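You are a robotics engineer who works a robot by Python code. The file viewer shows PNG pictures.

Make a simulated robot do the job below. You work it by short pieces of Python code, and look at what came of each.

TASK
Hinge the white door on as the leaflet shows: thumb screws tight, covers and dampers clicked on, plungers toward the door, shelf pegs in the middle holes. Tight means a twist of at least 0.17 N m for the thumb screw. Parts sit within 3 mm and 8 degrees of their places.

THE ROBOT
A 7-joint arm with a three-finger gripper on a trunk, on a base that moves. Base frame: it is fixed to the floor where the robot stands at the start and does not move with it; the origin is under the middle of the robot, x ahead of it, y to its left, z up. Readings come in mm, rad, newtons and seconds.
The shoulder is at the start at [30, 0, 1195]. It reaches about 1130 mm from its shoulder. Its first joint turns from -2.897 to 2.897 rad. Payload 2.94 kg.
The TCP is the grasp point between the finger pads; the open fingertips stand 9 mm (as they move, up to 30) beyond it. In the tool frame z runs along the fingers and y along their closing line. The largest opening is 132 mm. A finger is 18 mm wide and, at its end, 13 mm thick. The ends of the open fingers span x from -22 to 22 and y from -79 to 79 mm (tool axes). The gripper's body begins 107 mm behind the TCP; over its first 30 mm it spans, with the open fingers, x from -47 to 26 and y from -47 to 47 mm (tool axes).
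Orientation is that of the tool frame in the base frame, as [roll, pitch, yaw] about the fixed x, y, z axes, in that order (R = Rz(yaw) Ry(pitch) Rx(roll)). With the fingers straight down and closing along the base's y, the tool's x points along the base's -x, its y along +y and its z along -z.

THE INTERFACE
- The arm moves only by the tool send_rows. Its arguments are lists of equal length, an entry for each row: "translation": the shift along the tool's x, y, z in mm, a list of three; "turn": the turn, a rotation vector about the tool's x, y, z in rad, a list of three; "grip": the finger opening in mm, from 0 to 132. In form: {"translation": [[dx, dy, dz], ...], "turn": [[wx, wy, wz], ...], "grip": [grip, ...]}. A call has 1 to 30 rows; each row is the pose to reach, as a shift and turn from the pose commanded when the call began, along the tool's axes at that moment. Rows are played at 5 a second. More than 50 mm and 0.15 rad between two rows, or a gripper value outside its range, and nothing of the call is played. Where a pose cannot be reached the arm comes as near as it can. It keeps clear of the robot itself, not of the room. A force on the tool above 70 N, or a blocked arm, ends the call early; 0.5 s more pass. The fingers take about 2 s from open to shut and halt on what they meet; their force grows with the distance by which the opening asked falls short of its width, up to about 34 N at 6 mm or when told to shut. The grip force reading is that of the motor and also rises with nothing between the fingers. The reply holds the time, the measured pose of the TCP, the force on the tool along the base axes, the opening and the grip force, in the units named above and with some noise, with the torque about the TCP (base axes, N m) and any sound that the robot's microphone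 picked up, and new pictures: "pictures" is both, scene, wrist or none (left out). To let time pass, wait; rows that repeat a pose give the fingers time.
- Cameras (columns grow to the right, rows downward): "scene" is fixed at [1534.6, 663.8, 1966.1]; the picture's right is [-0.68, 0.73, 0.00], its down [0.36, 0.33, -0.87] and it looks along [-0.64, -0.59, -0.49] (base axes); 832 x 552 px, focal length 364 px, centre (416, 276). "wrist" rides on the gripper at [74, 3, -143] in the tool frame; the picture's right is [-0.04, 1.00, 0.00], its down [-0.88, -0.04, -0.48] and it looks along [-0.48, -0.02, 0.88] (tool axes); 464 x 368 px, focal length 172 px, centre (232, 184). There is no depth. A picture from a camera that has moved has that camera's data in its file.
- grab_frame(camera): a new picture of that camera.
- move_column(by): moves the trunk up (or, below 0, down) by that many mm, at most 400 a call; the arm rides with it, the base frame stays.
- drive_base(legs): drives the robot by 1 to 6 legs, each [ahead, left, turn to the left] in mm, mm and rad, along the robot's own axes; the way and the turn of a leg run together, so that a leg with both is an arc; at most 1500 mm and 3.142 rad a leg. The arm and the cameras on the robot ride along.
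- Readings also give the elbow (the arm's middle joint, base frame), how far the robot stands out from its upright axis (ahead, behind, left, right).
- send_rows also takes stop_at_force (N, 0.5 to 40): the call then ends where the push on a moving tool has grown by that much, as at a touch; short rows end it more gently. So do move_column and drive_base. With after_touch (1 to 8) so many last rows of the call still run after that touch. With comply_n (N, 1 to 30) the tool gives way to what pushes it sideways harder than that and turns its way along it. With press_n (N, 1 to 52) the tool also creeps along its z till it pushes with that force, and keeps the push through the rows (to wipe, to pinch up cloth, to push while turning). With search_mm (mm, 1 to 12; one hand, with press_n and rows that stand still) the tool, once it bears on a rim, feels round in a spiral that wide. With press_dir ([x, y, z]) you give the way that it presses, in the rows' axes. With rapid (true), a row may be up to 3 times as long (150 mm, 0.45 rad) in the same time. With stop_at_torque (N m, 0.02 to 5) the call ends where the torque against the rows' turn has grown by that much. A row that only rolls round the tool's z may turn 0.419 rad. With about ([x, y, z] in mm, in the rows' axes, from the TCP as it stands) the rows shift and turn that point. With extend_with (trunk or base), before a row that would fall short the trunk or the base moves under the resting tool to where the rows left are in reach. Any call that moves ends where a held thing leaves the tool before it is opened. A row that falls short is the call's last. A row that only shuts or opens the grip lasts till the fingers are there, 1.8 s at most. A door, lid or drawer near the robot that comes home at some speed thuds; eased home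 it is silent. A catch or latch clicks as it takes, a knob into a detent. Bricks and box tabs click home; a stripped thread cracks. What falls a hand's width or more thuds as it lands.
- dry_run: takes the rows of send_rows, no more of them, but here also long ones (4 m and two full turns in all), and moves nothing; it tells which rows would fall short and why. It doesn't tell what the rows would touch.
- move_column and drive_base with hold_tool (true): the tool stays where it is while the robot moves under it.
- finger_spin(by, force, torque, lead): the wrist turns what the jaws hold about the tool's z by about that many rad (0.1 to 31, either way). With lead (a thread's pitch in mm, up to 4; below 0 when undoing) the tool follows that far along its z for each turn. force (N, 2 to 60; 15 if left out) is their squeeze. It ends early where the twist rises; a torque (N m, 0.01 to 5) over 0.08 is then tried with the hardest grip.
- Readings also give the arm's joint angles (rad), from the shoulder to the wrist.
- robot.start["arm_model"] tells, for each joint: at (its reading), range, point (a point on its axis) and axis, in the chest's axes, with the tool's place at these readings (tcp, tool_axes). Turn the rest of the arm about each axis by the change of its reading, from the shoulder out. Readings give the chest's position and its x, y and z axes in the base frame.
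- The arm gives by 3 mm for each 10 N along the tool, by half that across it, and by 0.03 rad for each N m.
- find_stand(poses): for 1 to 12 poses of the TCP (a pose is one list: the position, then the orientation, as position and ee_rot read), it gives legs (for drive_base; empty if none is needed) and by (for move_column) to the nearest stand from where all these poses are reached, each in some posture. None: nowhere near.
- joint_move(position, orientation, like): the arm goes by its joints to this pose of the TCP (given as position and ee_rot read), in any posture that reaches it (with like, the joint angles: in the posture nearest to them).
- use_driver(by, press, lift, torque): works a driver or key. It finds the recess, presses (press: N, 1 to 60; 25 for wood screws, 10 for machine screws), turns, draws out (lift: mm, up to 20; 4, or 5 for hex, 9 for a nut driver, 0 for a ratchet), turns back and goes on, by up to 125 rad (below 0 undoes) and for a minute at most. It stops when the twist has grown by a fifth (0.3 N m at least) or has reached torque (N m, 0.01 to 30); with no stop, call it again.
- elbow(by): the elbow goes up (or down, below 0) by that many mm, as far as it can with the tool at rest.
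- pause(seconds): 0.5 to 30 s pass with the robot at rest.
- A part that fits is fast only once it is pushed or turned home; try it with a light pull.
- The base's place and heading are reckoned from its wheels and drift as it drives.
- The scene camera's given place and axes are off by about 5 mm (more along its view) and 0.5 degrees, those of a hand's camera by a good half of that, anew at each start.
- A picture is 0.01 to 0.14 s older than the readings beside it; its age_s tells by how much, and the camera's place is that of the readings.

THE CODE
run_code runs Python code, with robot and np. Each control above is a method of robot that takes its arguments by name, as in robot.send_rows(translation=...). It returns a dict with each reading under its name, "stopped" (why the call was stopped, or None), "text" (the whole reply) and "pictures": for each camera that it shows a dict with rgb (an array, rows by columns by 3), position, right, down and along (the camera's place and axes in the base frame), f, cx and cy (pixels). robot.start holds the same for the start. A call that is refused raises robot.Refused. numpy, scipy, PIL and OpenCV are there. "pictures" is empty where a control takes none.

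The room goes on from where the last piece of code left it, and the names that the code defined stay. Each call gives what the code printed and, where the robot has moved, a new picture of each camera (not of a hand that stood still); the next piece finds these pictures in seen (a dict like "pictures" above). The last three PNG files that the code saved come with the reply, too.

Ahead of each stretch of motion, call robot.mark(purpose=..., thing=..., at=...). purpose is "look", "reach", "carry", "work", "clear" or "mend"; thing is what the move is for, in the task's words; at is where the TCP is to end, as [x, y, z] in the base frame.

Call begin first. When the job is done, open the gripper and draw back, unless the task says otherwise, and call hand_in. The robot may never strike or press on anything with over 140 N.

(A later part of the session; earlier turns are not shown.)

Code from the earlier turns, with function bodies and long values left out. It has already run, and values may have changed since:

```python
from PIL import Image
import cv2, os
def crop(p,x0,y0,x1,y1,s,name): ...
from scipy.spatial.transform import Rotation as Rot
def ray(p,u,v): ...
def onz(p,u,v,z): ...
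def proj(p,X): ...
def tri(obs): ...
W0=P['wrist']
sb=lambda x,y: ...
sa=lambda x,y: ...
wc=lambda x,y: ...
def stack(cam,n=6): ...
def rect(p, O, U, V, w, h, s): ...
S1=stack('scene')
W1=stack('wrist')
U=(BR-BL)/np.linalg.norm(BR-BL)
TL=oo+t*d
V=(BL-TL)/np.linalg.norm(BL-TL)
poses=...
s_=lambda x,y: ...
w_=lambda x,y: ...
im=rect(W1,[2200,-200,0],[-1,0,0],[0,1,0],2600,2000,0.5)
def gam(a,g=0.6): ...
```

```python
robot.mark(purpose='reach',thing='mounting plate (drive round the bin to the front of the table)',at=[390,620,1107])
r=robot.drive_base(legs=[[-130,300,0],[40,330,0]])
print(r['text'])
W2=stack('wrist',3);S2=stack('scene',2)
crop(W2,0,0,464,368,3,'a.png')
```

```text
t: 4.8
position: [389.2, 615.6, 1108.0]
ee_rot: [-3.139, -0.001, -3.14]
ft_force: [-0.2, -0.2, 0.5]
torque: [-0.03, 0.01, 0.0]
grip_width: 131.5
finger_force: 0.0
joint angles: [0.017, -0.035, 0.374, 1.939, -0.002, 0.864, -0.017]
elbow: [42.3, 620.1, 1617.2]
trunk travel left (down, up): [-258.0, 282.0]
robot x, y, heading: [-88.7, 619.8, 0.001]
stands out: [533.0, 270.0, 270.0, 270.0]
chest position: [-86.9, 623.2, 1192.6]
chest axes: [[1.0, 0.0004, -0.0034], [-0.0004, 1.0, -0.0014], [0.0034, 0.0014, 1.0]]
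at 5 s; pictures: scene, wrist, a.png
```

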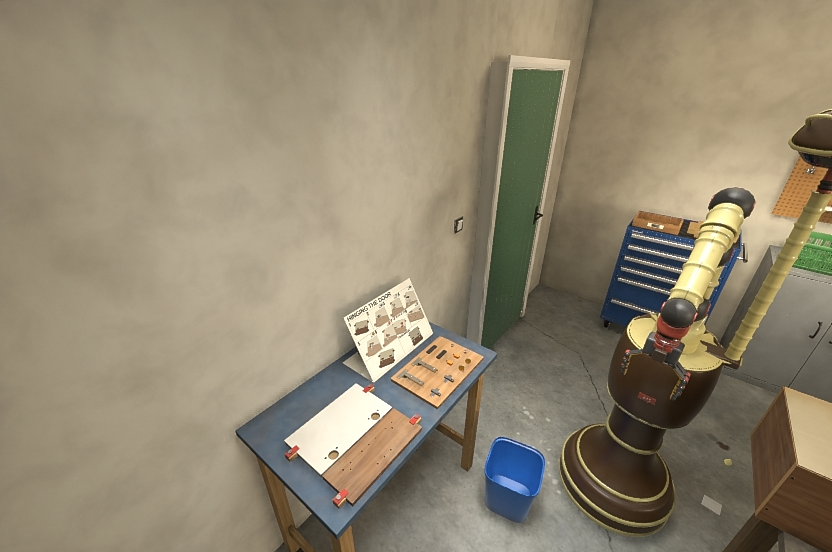

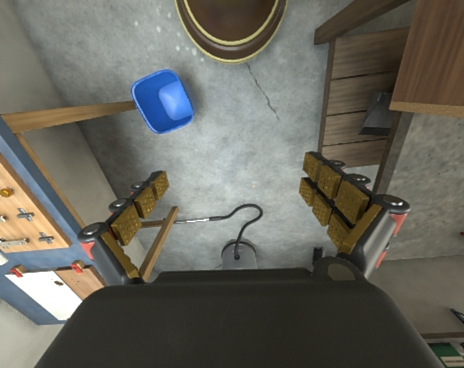

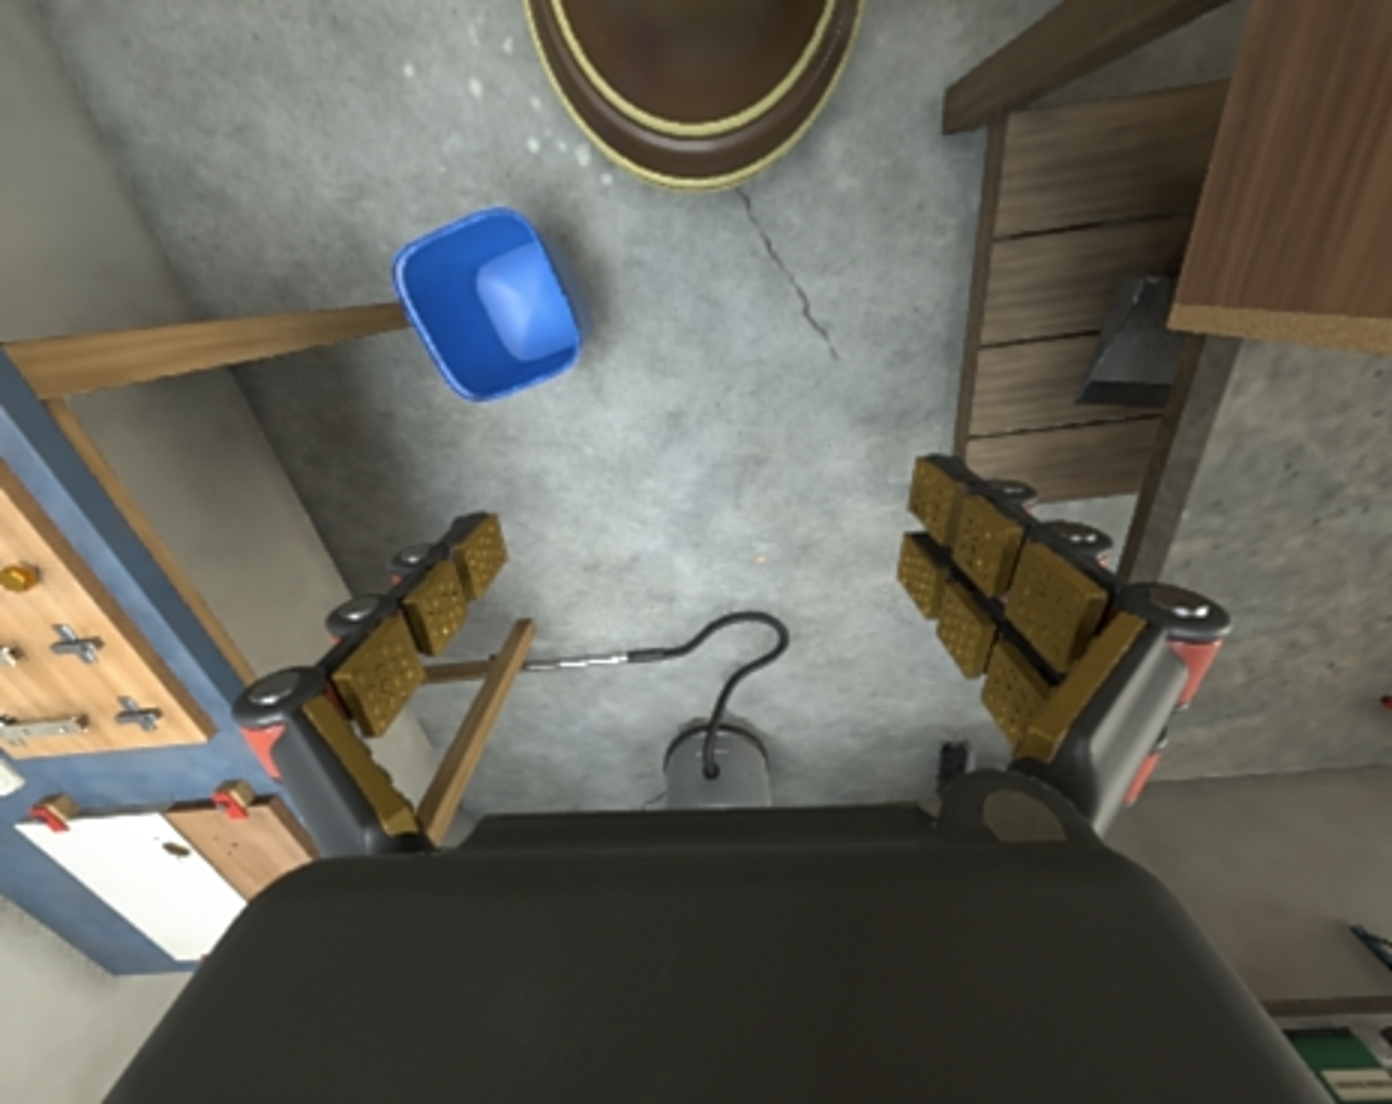

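```python
w_=lambda x,y:(W2,x/3,y/3)
print('box',tri([(S1,700+332/6,370+877/6),w_(1168,328)]))
zb=tri([(S1,700+332/6,370+877/6),w_(1168,328)])[0][2]
print('box back',onz(S1,700+305/6,370+405/6,zb))
print('bench edge',onz(*w_(1240,340),zb),onz(*w_(1160,580),zb))
print('bin',tri([s_(360,585),w_(578,355)]),tri([s_(395,432),w_(520,212)]),[onz(*w_(*q),275) for q in [(581,345),(575,368),(480,402),(525,217),(530,388)]])
print('hose',[onz(*w_(*q),15) for q in [(750,612),(700,635),(630,655),(530,660)]],'leg',onz(*w_(535,622),0))
am=robot.start['arm_model']
def fk(q):
    T=np.eye(4)
    for a,p,qa,q0 in zip(am['axis'],am['point'],q,am['at']):
        a=np.array(a)/np.linalg.norm(a);R=Rot.from_rotvec(a*(qa-q0)).as_matrix();M=np.eye(4);M[:3,:3]=R;M[:3,3]=p-R@p;T=T@M
    return T[:3,:3]@am['tcp']+T[:3,3],T[:3,:3]@np.array(am['tool_axes']).T
# robot's outline
im=S2['rgb'].copy();im=cv2.resize(im,None,fx=3,fy=3,interpolation=cv2.INTER_CUBIC)
th=np.linspace(0,2*np.pi,80)
for z,rr in((50,270),(150,260),(280,200),(950,190)):
    uv=proj(S2,np.stack([-88.7+rr*np.cos(th),620+rr*np.sin(th),z+0*th],1))*3
    cv2.polylines(im,[uv.astype(np.int32)],True,(0,255,0),1)
Image.fromarray(im[800:,1500:]).save('a.png')
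```

```text
box (array([ 373.36, 1008.2 ,  780.87]), [array([ 0.6, -0. ]), array([-0.8,  0.2])])
box back [ 31.07 971.96 780.87]
bench edge [ 384.87 1074.33  780.87] [ 623.28 1097.95  780.87]
bin (array([440.59, 393.36, 238.09]), [array([-0.3, -0.3]), array([ 0.3, -0. ])]) (array([217.91, 334.05, 261.99]), [array([0.3, 0.4]), array([-0.5, -0.1])]) [array([419.62, 407.78, 275.  ]), array([457.72, 391.28, 275.  ]), array([510.47, 205.5 , 275.  ]), array([226.49, 346.58, 275.  ]), array([489.16, 303.37, 275.  ])]
hose [array([1186.55,  735.19,   15.  ]), array([1263.87,  587.28,   15.  ]), array([1331.46,  371.3 ,   15.  ]), array([1339.22,   62.55,   15.  ])] leg [1208.51   98.7     0.  ]
at 5 s; pictures: a.png
```

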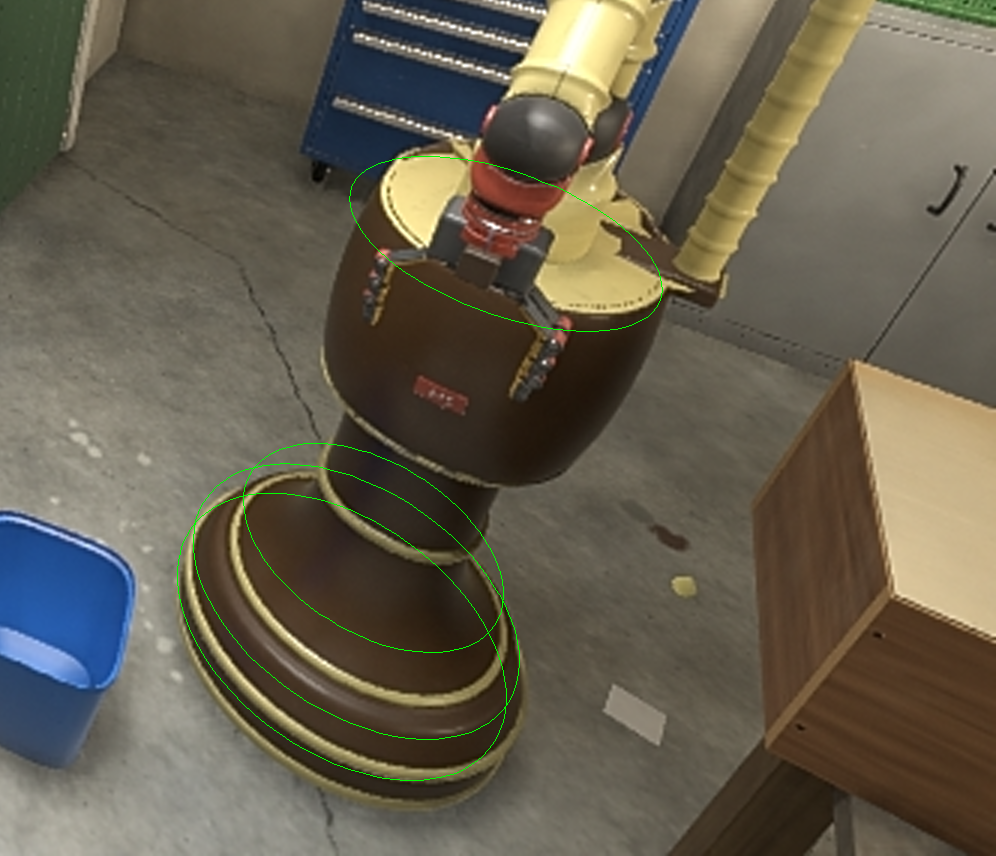

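```python
def leg(p0,p1):
    th=p1[2]-p0[2];c,s=np.cos(p0[2]),np.sin(p0[2]);D=np.array([[c,s],[-s,c]])@(np.array(p1[:2])-p0[:2])
    if abs(th)>1e-4:
        Vm=np.array([[np.sin(th),-(1-np.cos(th))],[1-np.cos(th),np.sin(th)]])/th;D=np.linalg.solve(Vm,D)
    return [float(D[0]),float(D[1]),float(th)]
wp=[r['robot x, y, heading'],[170,690,0.001],[500,715,0.001],[830,480,-1.49]]
legs=[leg(a,b) for a,b in zip(wp,wp[1:])];print(legs)
robot.mark(purpose='reach',thing='mounting plate (drive to the front of the table)',at=[860,0,1107])
r=robot.drive_base(legs=legs)
print(r['text'])
W3=stack('wrist',4);S3=stack('scene',2)
crop(W3,0,0,464,368,3,'a.png')
```

```text
[[258.77007063831076, 69.94126494311963, 0.0], [330.0248349958471, 24.669987555001036, 0.0], [441.7217273667562, 55.812092041857184, -1.4909999999999999]]
t: 13.6
position: [849.7, 0.6, 1107.9]
ee_rot: [3.141, -0.004, 1.644]
ft_force: [0.9, 0.3, -0.1]
torque: [0.02, -0.04, 0.02]
grip_width: 131.5
finger_force: 0.2
joint angles: [0.019, -0.038, 0.372, 1.943, 0.0, 0.864, -0.019]
elbow: [832.1, 349.6, 1616.6]
trunk travel left (down, up): [-258.0, 282.0]
robot x, y, heading: [824.9, 477.0, -1.498]
stands out: [533.0, 294.0, 270.0, 270.0]
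chest position: [823.9, 474.8, 1192.8]
chest axes: [[0.073, -0.9973, -0.0046], [0.9973, 0.073, -0.0006], [0.0009, -0.0045, 1.0]]
cut short: leg 3
at 14 s; pictures: scene, wrist, a.png
```

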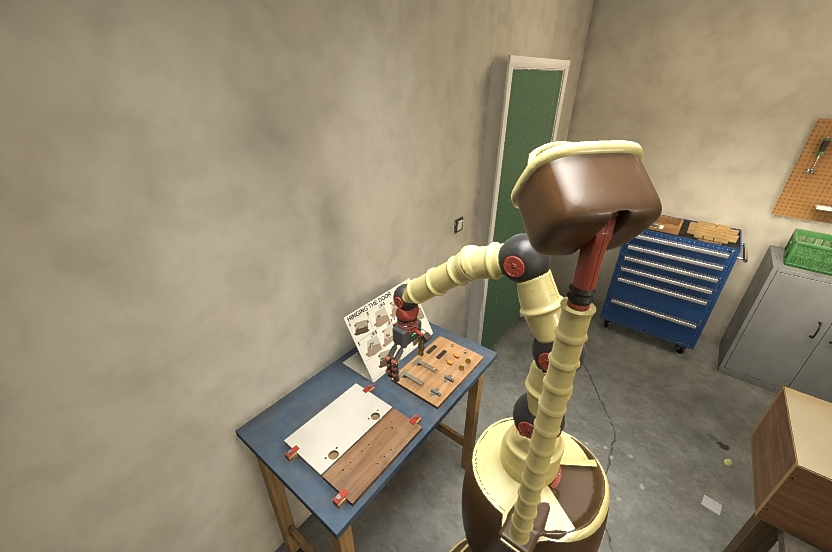

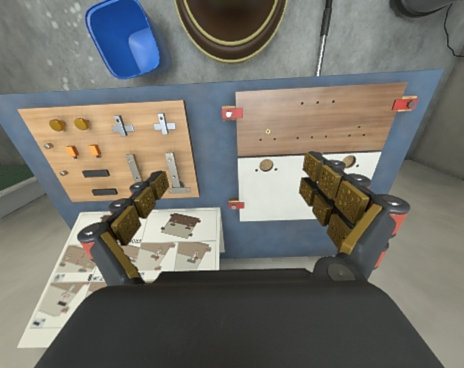

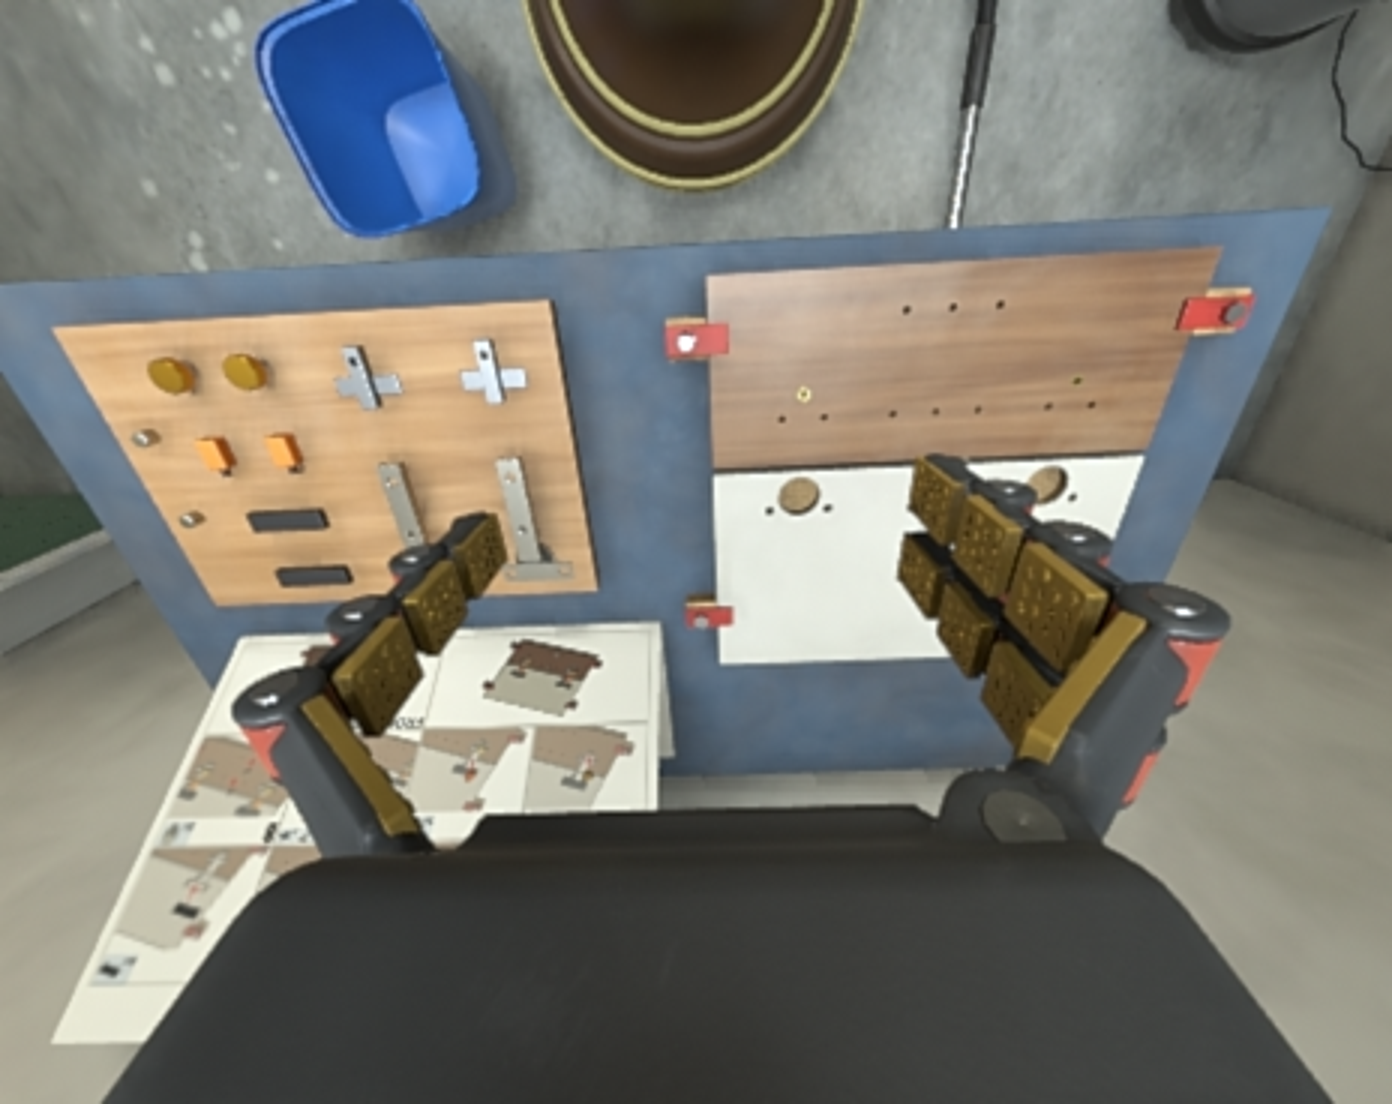

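```python
print(r['stopped'])
def Rm(e): return Rot.from_euler('xyz',e).as_matrix()
def camR(p): return np.stack([p['right'],p['down'],p['along']],1)
for i in range(3):
    g=robot.grab_frame(camera='wrist');print(g.keys(),g['text'],g['pictures']['wrist']['position'])
for p,rr in((W0,robot.start),(W3,r)):
    R=Rm(rr['ee_rot']);print(R.T@(p['position']-rr['position']));print(np.round(R.T@camR(p),4).tolist())
Image.fromarray(rect(W3,TL-10*U-10*V,U,V,450,350,3)).save('a.png')
A0=0.078
EX=np.array([np.cos(A0),np.sin(A0),0]);EY=np.array([-np.sin(A0),np.cos(A0),0]);EZ=np.array([0,0,1.])
def top(p,cx,cy,z,w,h,s,name=None,grid=10,marks=()):
    # x to the right, y up
    im=rect(p,[cx-w/2,cy+h/2,z],[1,0,0],[0,-1,0],w,h,s).copy()
    H,Wd=im.shape[:2]
    if grid:
        for x in np.arange(np.ceil((cx-w/2)/grid)*grid,cx+w/2,grid):
            u=int((x-cx+w/2)*s);cv2.line(im,(u,0),(u,12),(255,0,0),1);cv2.putText(im,'%d'%x,(u-14,26),0,.4,(255,0,0),1)
            for y in np.arange(np.ceil((cy-h/2)/grid)*grid,cy+h/2,grid):
                v=int((cy+h/2-y)*s);cv2.circle(im,(u,v),1,(0,0,255),-1)
        for y in np.arange(np.ceil((cy-h/2)/grid)*grid,cy+h/2,grid):
            v=int((cy+h/2-y)*s);cv2.line(im,(0,v),(12,v),(255,0,0),1);cv2.putText(im,'%d'%y,(14,v+4),0,.4,(255,0,0),1)
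    for m in marks:
        cv2.drawMarker(im,(int((m[0]-cx+w/2)*s),int((cy+h/2-m[1])*s)),(0,255,0),cv2.MARKER_CROSS,10,1)
    if name: Image.fromarray(im).save(name)
    return im
top(W3,1040,-10,843,400,260,3.6,'b.png',20)
top(W3,590,-80,843,420,300,3.5,'c.png',20);
```

```text
None
dict_keys(['stopped', 'text', 'taken', 'pictures']) taken [ 847.1   73.9 1250.8]
dict_keys(['stopped', 'text', 'taken', 'pictures']) taken [ 847.1   73.9 1250.8]
dict_keys(['stopped', 'text', 'taken', 'pictures']) taken [ 847.1   73.9 1250.8]
[  72.84    4.88 -144.63]
[[-0.0438, -0.8785, -0.4757], [0.9991, -0.0385, -0.0208], [-0.0001, -0.4762, 0.8793]]
[  73.86    2.85 -142.6 ]
[[-0.044, -0.8787, -0.4752], [0.9991, -0.0381, -0.0223], [0.0014, -0.4757, 0.8795]]
at 14 s; pictures: a.png, b.png, c.png
```

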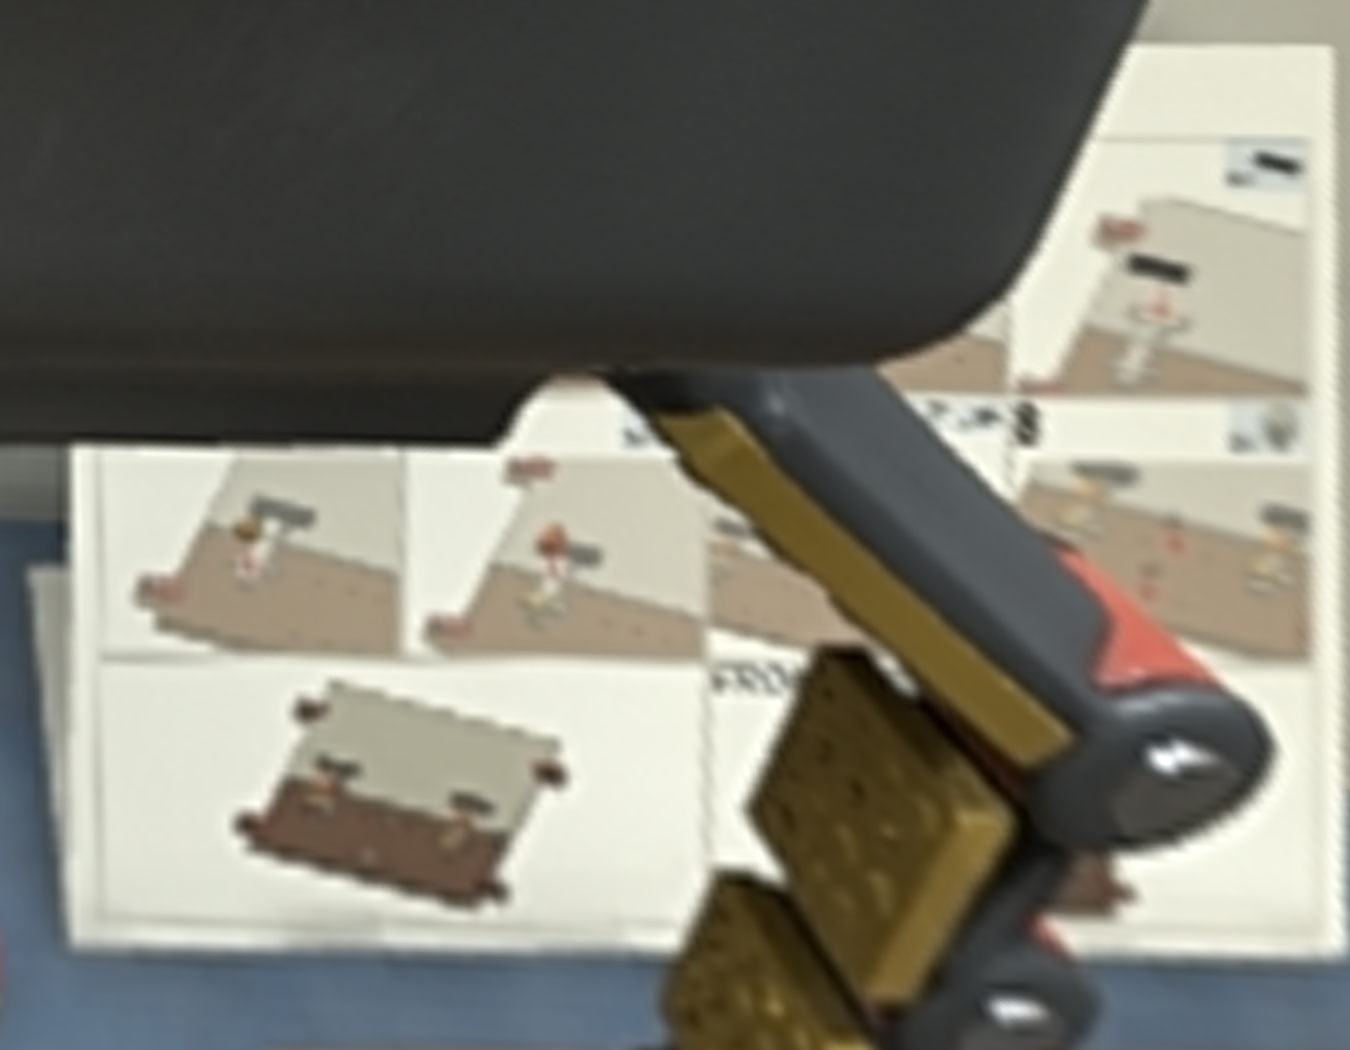

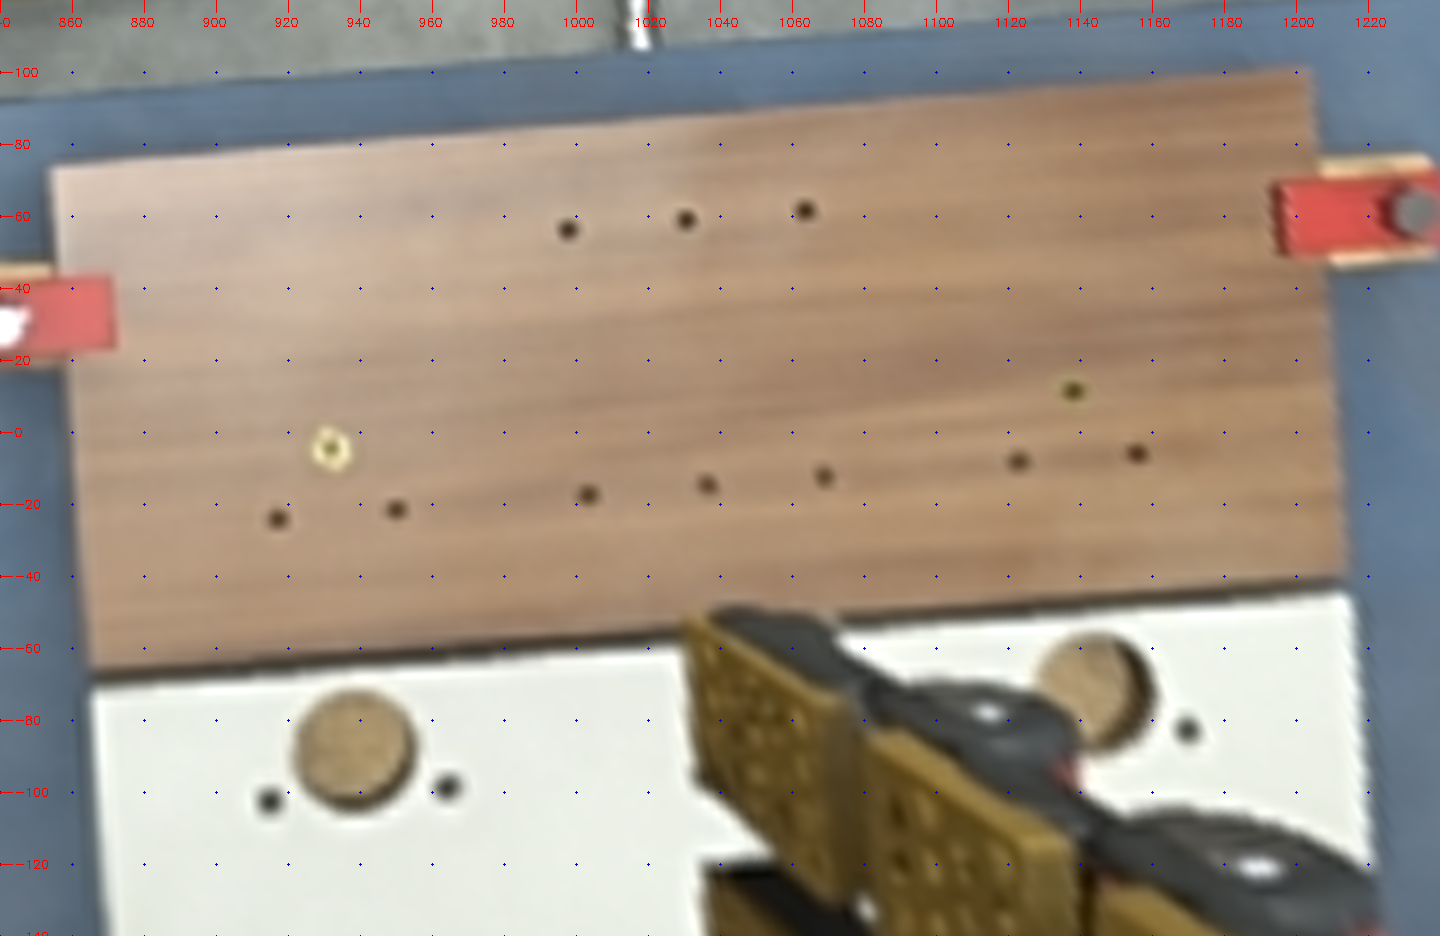

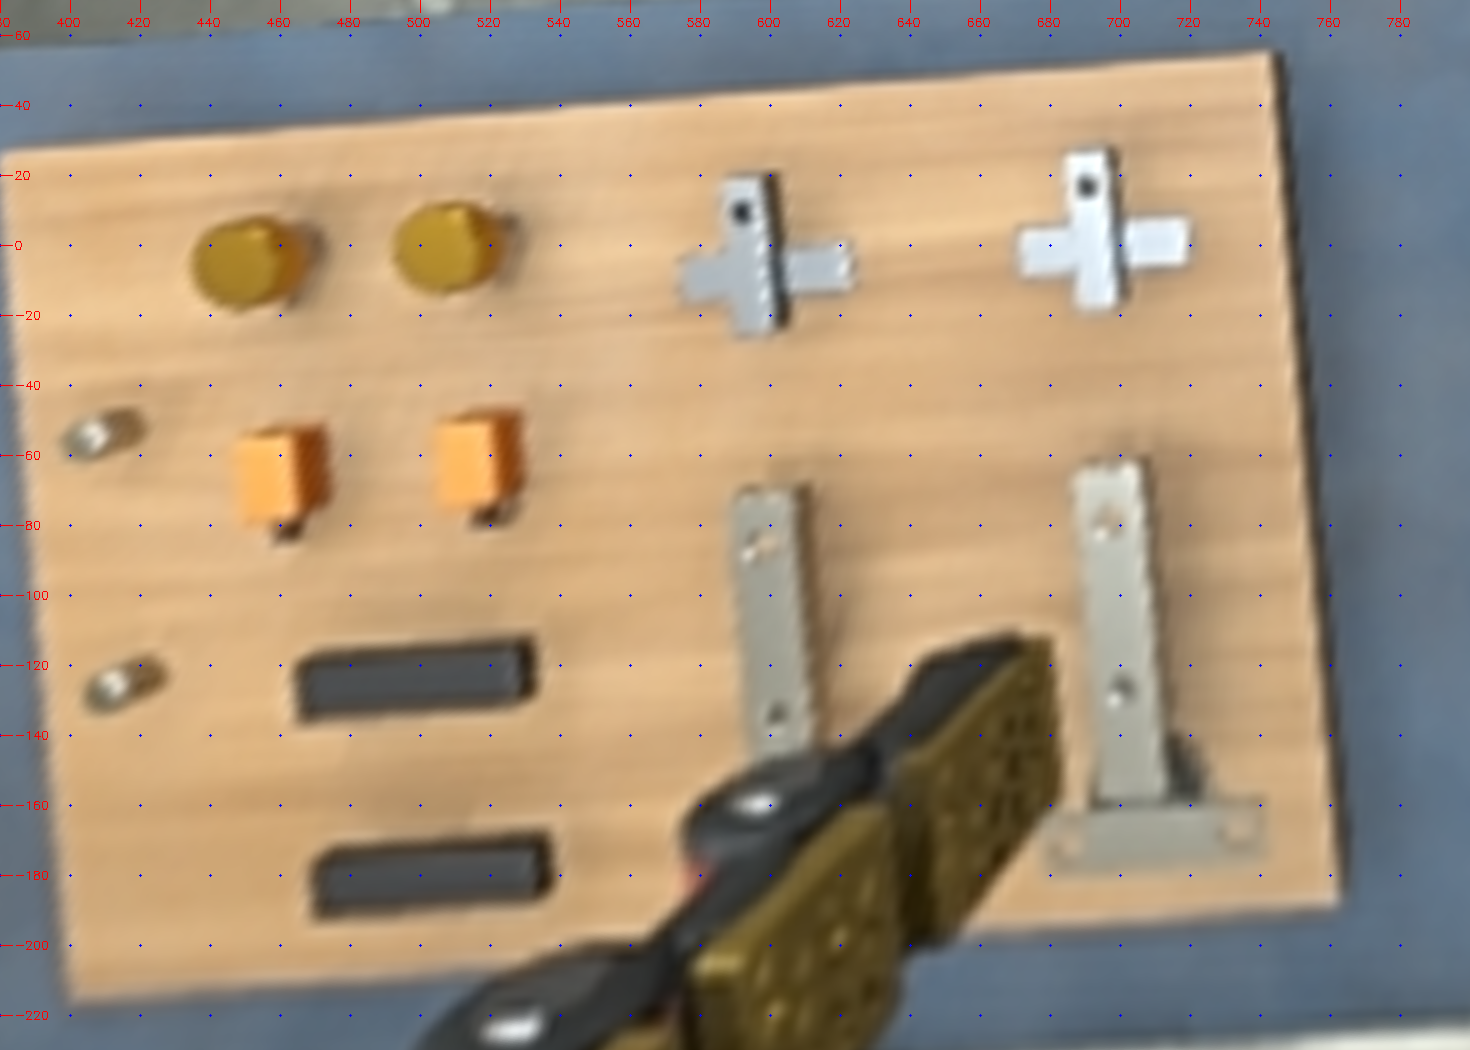

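```python
def zoom(p,x0,y0,x1,y1,s,name=None,g=1.0,marks=(),step=10,lines=()):
    a=p['rgb'] if isinstance(p,dict) else p
    im=np.array(Image.fromarray(gam(a,g)).crop((x0,y0,x1,y1)).resize((int((x1-x0)*s),int((y1-y0)*s)),Image.BICUBIC))
    for x in range(int(np.ceil(x0/step)*step),x1,step):
        u=int((x-x0)*s);cv2.line(im,(u,0),(u,8),(255,0,0),1);cv2.putText(im,str(x),(u-12,20),0,.4,(255,0,0),1)
    for y in range(int(np.ceil(y0/step)*step),y1,step):
        v=int((y-y0)*s);cv2.line(im,(0,v),(8,v),(255,0,0),1);cv2.putText(im,str(y),(10,v+4),0,.4,(255,0,0),1)
    for m in marks:
        cv2.drawMarker(im,(int((m[0]-x0)*s),int((m[1]-y0)*s)),(0,255,0),cv2.MARKER_CROSS,10,1)
    for L in lines:
        cv2.polylines(im,[(((np.array(L)-[x0,y0])*s-.5)*16).astype(np.int32)],False,(255,0,255),1,cv2.LINE_AA,4)
    if name: Image.fromarray(im).save(name)
    return im
zoom(W2,290,140,380,240,11,'a.png',.7)
zoom(W2,100,160,180,250,12,'b.png',.7);
```

```text
at 14 s; pictures: a.png, b.png
```

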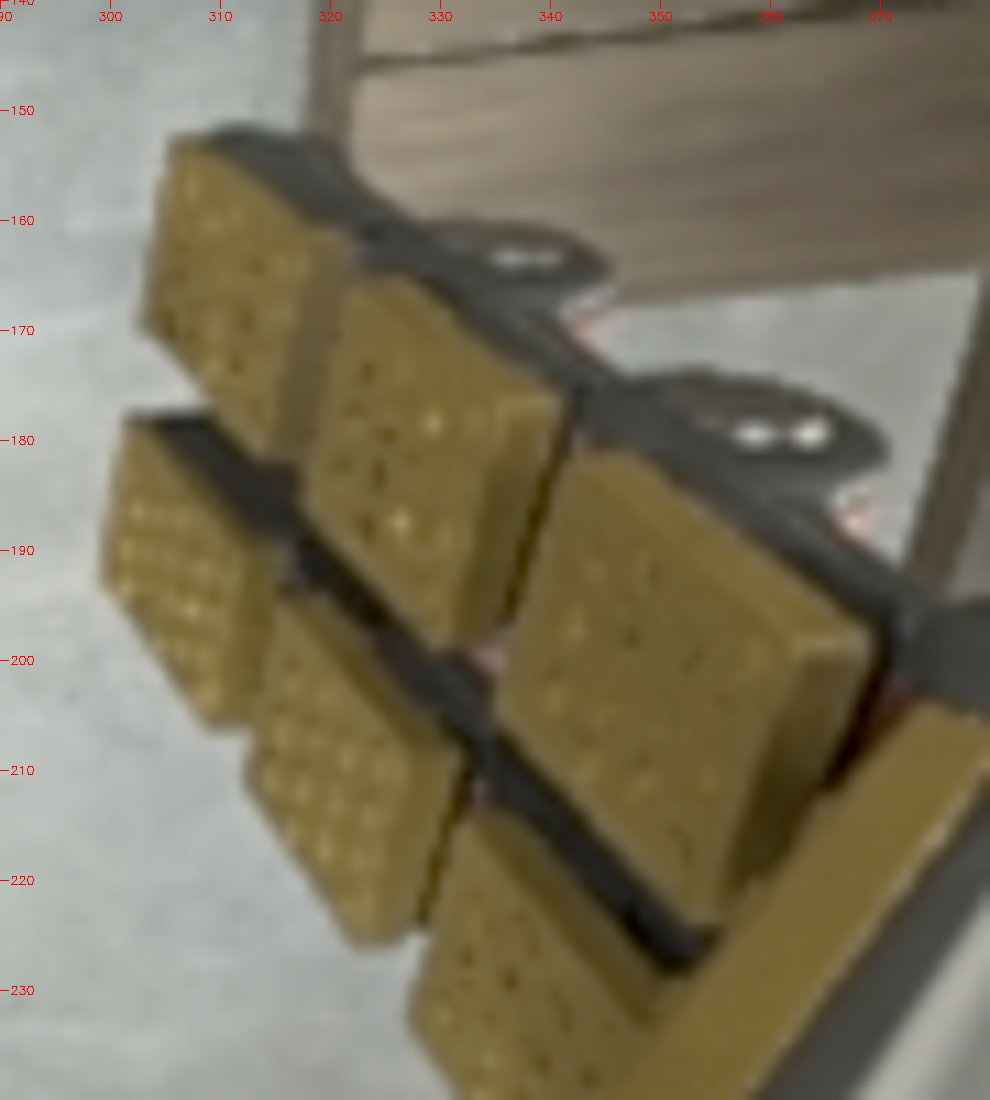

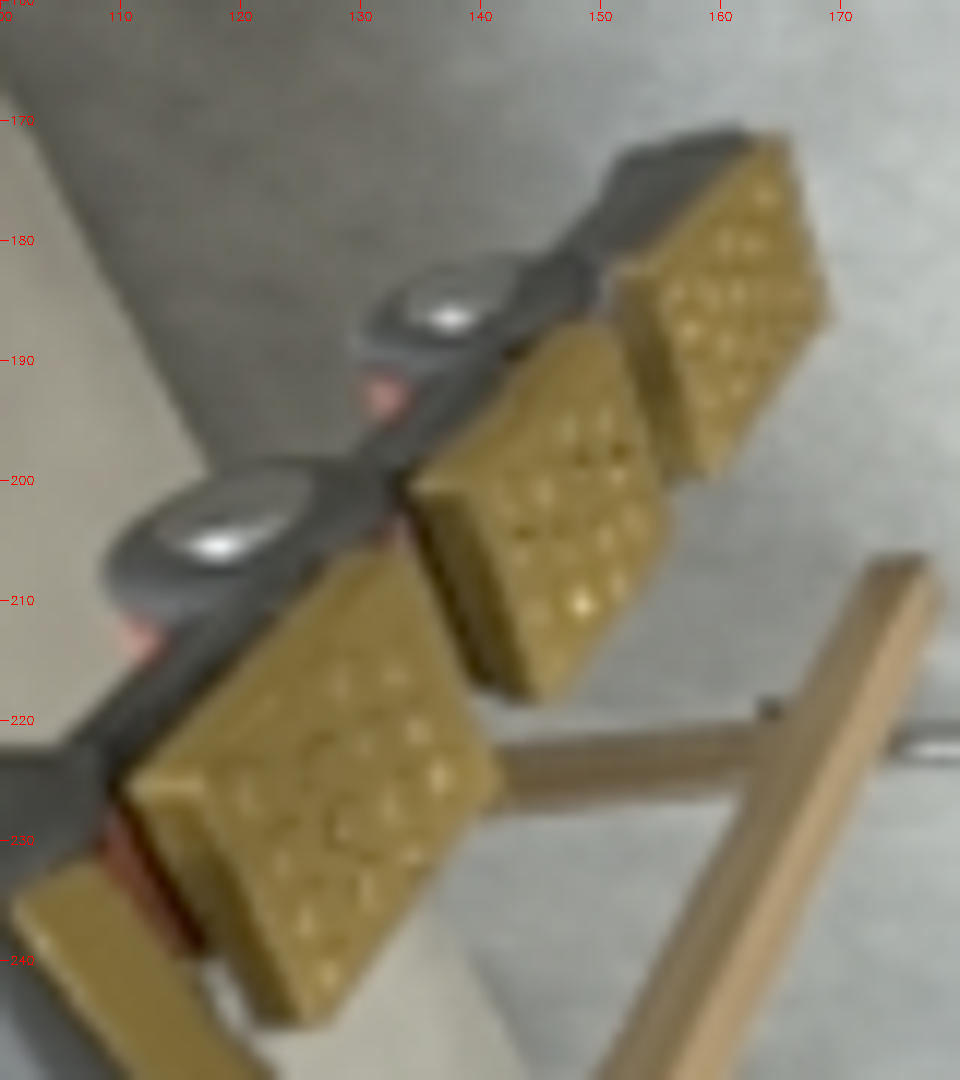

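```python
def orth(M):
    u,s,vt=np.linalg.svd(M);return u@vt
RC=orth((Rm(robot.start['ee_rot']).T@camR(W0)+Rm(r['ee_rot']).T@camR(W3))/2);PC=np.array([73.8,3.2,-143.2])
def mkcam(pos,R,rgb=None,f=172.4): return dict(position=np.array(pos,float),right=R[:,0],down=R[:,1],along=R[:,2],f=f,cx=232.,cy=184.,rgb=rgb)
CT=mkcam(PC,RC)
for q in [(305.5,152.4),(302.7,169.5),(301.4,177.6),(299,192.5),(165.7,171),(169.3,186.7)]:
    print(q,onz(CT,*q,9))
def Rt(yaw):
    # fingers down; yaw=0: closing along the table's length, camera on the robot's side
    return Rm([np.pi,0,np.pi/2+A0+yaw])
print(Rt(0),Rm(r['ee_rot']))
LOG=[]
class St: pass
st=St();st.p=np.array(r['position'],float);st.R=Rm(r['ee_rot']);st.g=132.;st.r=r
def mkrows(poses,grips):
    T=[(st.R.T@(np.array(p)-st.p)).tolist() for p,R in poses]
    Wv=[Rot.from_matrix(st.R.T@R).as_rotvec().tolist() for p,R in poses]
    return dict(translation=T,turn=Wv,grip=[float(g) for g in grips])
def brief(r):
    print({k:r[k] for k in('t','stopped','position','ee_rot','ft_force','torque','grip_width','finger_force') if k in r})
    ex={k:v for k,v in r.items() if k not in robot.start}
    if ex: print('   ',ex)
def send(poses,grips,**kw):
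    r=robot.send_rows(**mkrows(poses,grips),**kw)
    st.r=r
    if r['stopped'] or any(k in kw for k in('press_n','comply_n')) or 'cut short' in r:
        st.p=np.array(r['position'],float);st.R=poses[-1][1] if 'comply_n' not in kw else Rm(r['ee_rot'])
    else: st.p=np.array(poses[-1][0],float);st.R=poses[-1][1]
    st.g=grips[-1];LOG.append((st.p.copy(),st.R.copy(),r));brief(r)
    return r
def path(pts,R1=None,g=None,v=42,w=0.13,rad=40,gfrac=(0,1),rfrac=(0,1),nmin=2):
    # rounded polyline from the commanded pose, eased at both ends
    Pn=[st.p.copy()]+[np.array(p,float) for p in pts];R1=st.R if R1 is None else R1;g=st.g if g is None else g
    Q=[Pn[0]]
    for a,b,c in zip(Pn,Pn[1:],Pn[2:]):
        la,lc=np.linalg.norm(a-b),np.linalg.norm(c-b);d=min(rad,la*.5,lc*.5)
        p0=b+(a-b)/la*d;p2=b+(c-b)/lc*d
        Q+=[(1-t)**2*p0+2*t*(1-t)*b+t*t*p2 for t in np.linspace(0,1,12)]
    Q=np.array(Q+[Pn[-1]]);s=np.r_[0,np.cumsum(np.linalg.norm(np.diff(Q,axis=0),axis=1)+1e-9)]
    rv=Rot.from_matrix(st.R.T@R1).as_rotvec();ang=np.linalg.norm(rv)/(rfrac[1]-rfrac[0])
    for n in range(nmin,31):
        k=np.arange(n);wt=np.minimum(1,np.minimum((k+1)/2.5,(n-k)/3.));wt/=wt.sum()
        if wt.max()*s[-1]<=v and wt.max()*ang<=w: break
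    u=np.cumsum(wt);fr=lambda x,f:np.clip((x-f[0])/(f[1]-f[0]),0,1)
    poses=[(np.array([np.interp(x*s[-1],s,Q[:,i]) for i in range(3)]),st.R@Rot.from_rotvec(rv*fr(x,rfrac)).as_matrix()) for x in u]
    return poses,[st.g+(g-st.g)*fr(x,gfrac) for x in u]
def go(pts,R1=None,g=None,kw={},**k):
    return send(*path(pts,R1,g,**k),**kw)
PICS={}
def snap(name,n=6):
    p=stack('wrist',n);p['r']=st.r;p['cmd']=(st.p.copy(),st.R.copy());PICS[name]=p
    R=orth(camR(p))@RC.T;t=p['position']-R@PC;p['tp']=t;p['tR']=R
    print(name,'tool from cam',t,'vs cmd',t-st.p,'rot err (mrad, base)',1000*Rot.from_matrix(R@st.R.T).as_rotvec())
    return p
W3=snap('W3')
for pp,yw in(([696,4,950],0),([1145,-80,880],0),([1145,-90,880],np.pi/2),([1145,-90,880],-np.pi/2),([500,-180,870],np.pi/2),([500,-180,870],-np.pi/2),([420,-120,870],0)):
    print(robot.dry_run(**mkrows([(pp,Rt(yw))],[40]))['text'])
```

```text
(305.5, 152.4) [21.36 67.95  9.  ]
(302.7, 169.5) [ 4.37 67.97  9.  ]
(301.4, 177.6) [-4.31 68.    9.  ]
(299, 192.5) [-21.45  68.05   9.  ]
(165.7, 171) [  8.55 -63.8    9.  ]
(169.3, 186.7) [ -8.83 -64.1    9.  ]
[[-0.08  1.    0.  ]
 [ 1.    0.08  0.  ]
 [ 0.    0.   -1.  ]] [[-0.07  1.    0.  ]
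 [ 1.    0.07  0.  ]
 [ 0.    0.   -1.  ]]
W3 tool from cam [ 849.23    0.67 1107.29] vs cmd [-0.47  0.07 -0.61] rot err (mrad, base) [ 0.2   0.74 -0.13]
every row is in reach
every row is in reach
every row is in reach
every row is in reach
every row is in reach
every row is in reach
every row is in reach
at 14 s; pictures: scene, wrist
```

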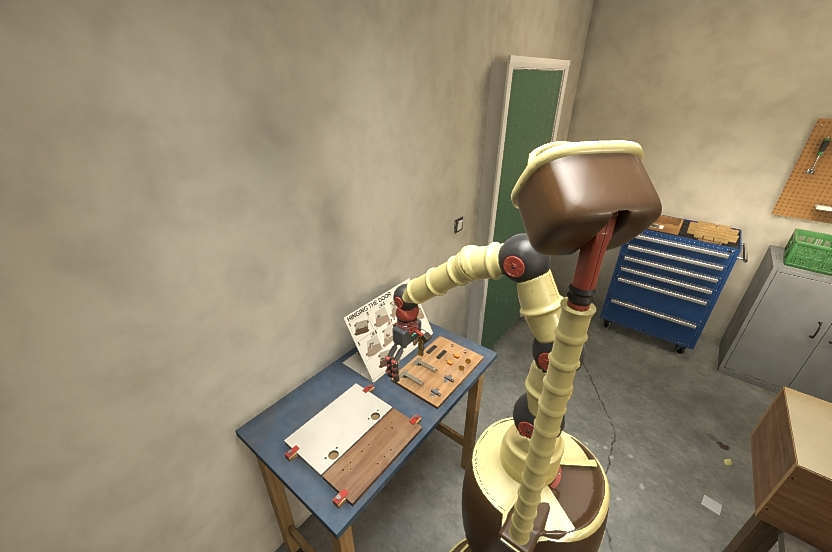

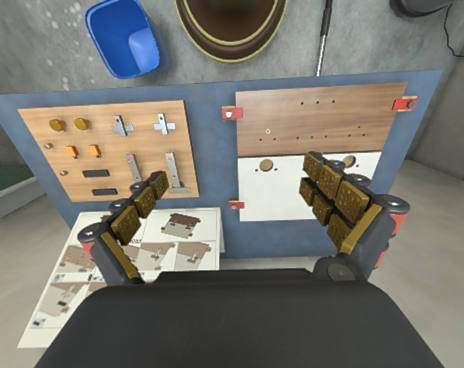

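```python
robot.mark(purpose='reach',thing='mounting plate',at=[694,4,925])
go([[694,4,985],[694,4,925]],Rt(0),34)
W4=snap('W4')
crop(W4,0,0,464,368,3,'a.png')
zoom(W4,180,110,290,210,11,'b.png',.8)
Image.fromarray(rect(W4,TL-10*U-10*V+[-11,-4,0],U,V,450,350,3)).save('c.png')
```

```text
{'t': 16.2, 'stopped': None, 'position': [694.3, 2.8, 925.7], 'ee_rot': [3.141, 0.001, 1.652], 'ft_force': [0.4, -0.2, -0.6], 'torque': [-0.03, -0.01, 0.01], 'grip_width': 33.5, 'finger_force': 0.0}
    {"joints allow a turn about the tool's z of": [3.316, -2.618]}
W4 tool from cam [692.34   2.99 926.26] vs cmd [-1.66 -1.01  1.26] rot err (mrad, base) [-2.08 -2.21  4.86]
at 16 s; pictures: scene, wrist, a.png, b.png, c.png
```

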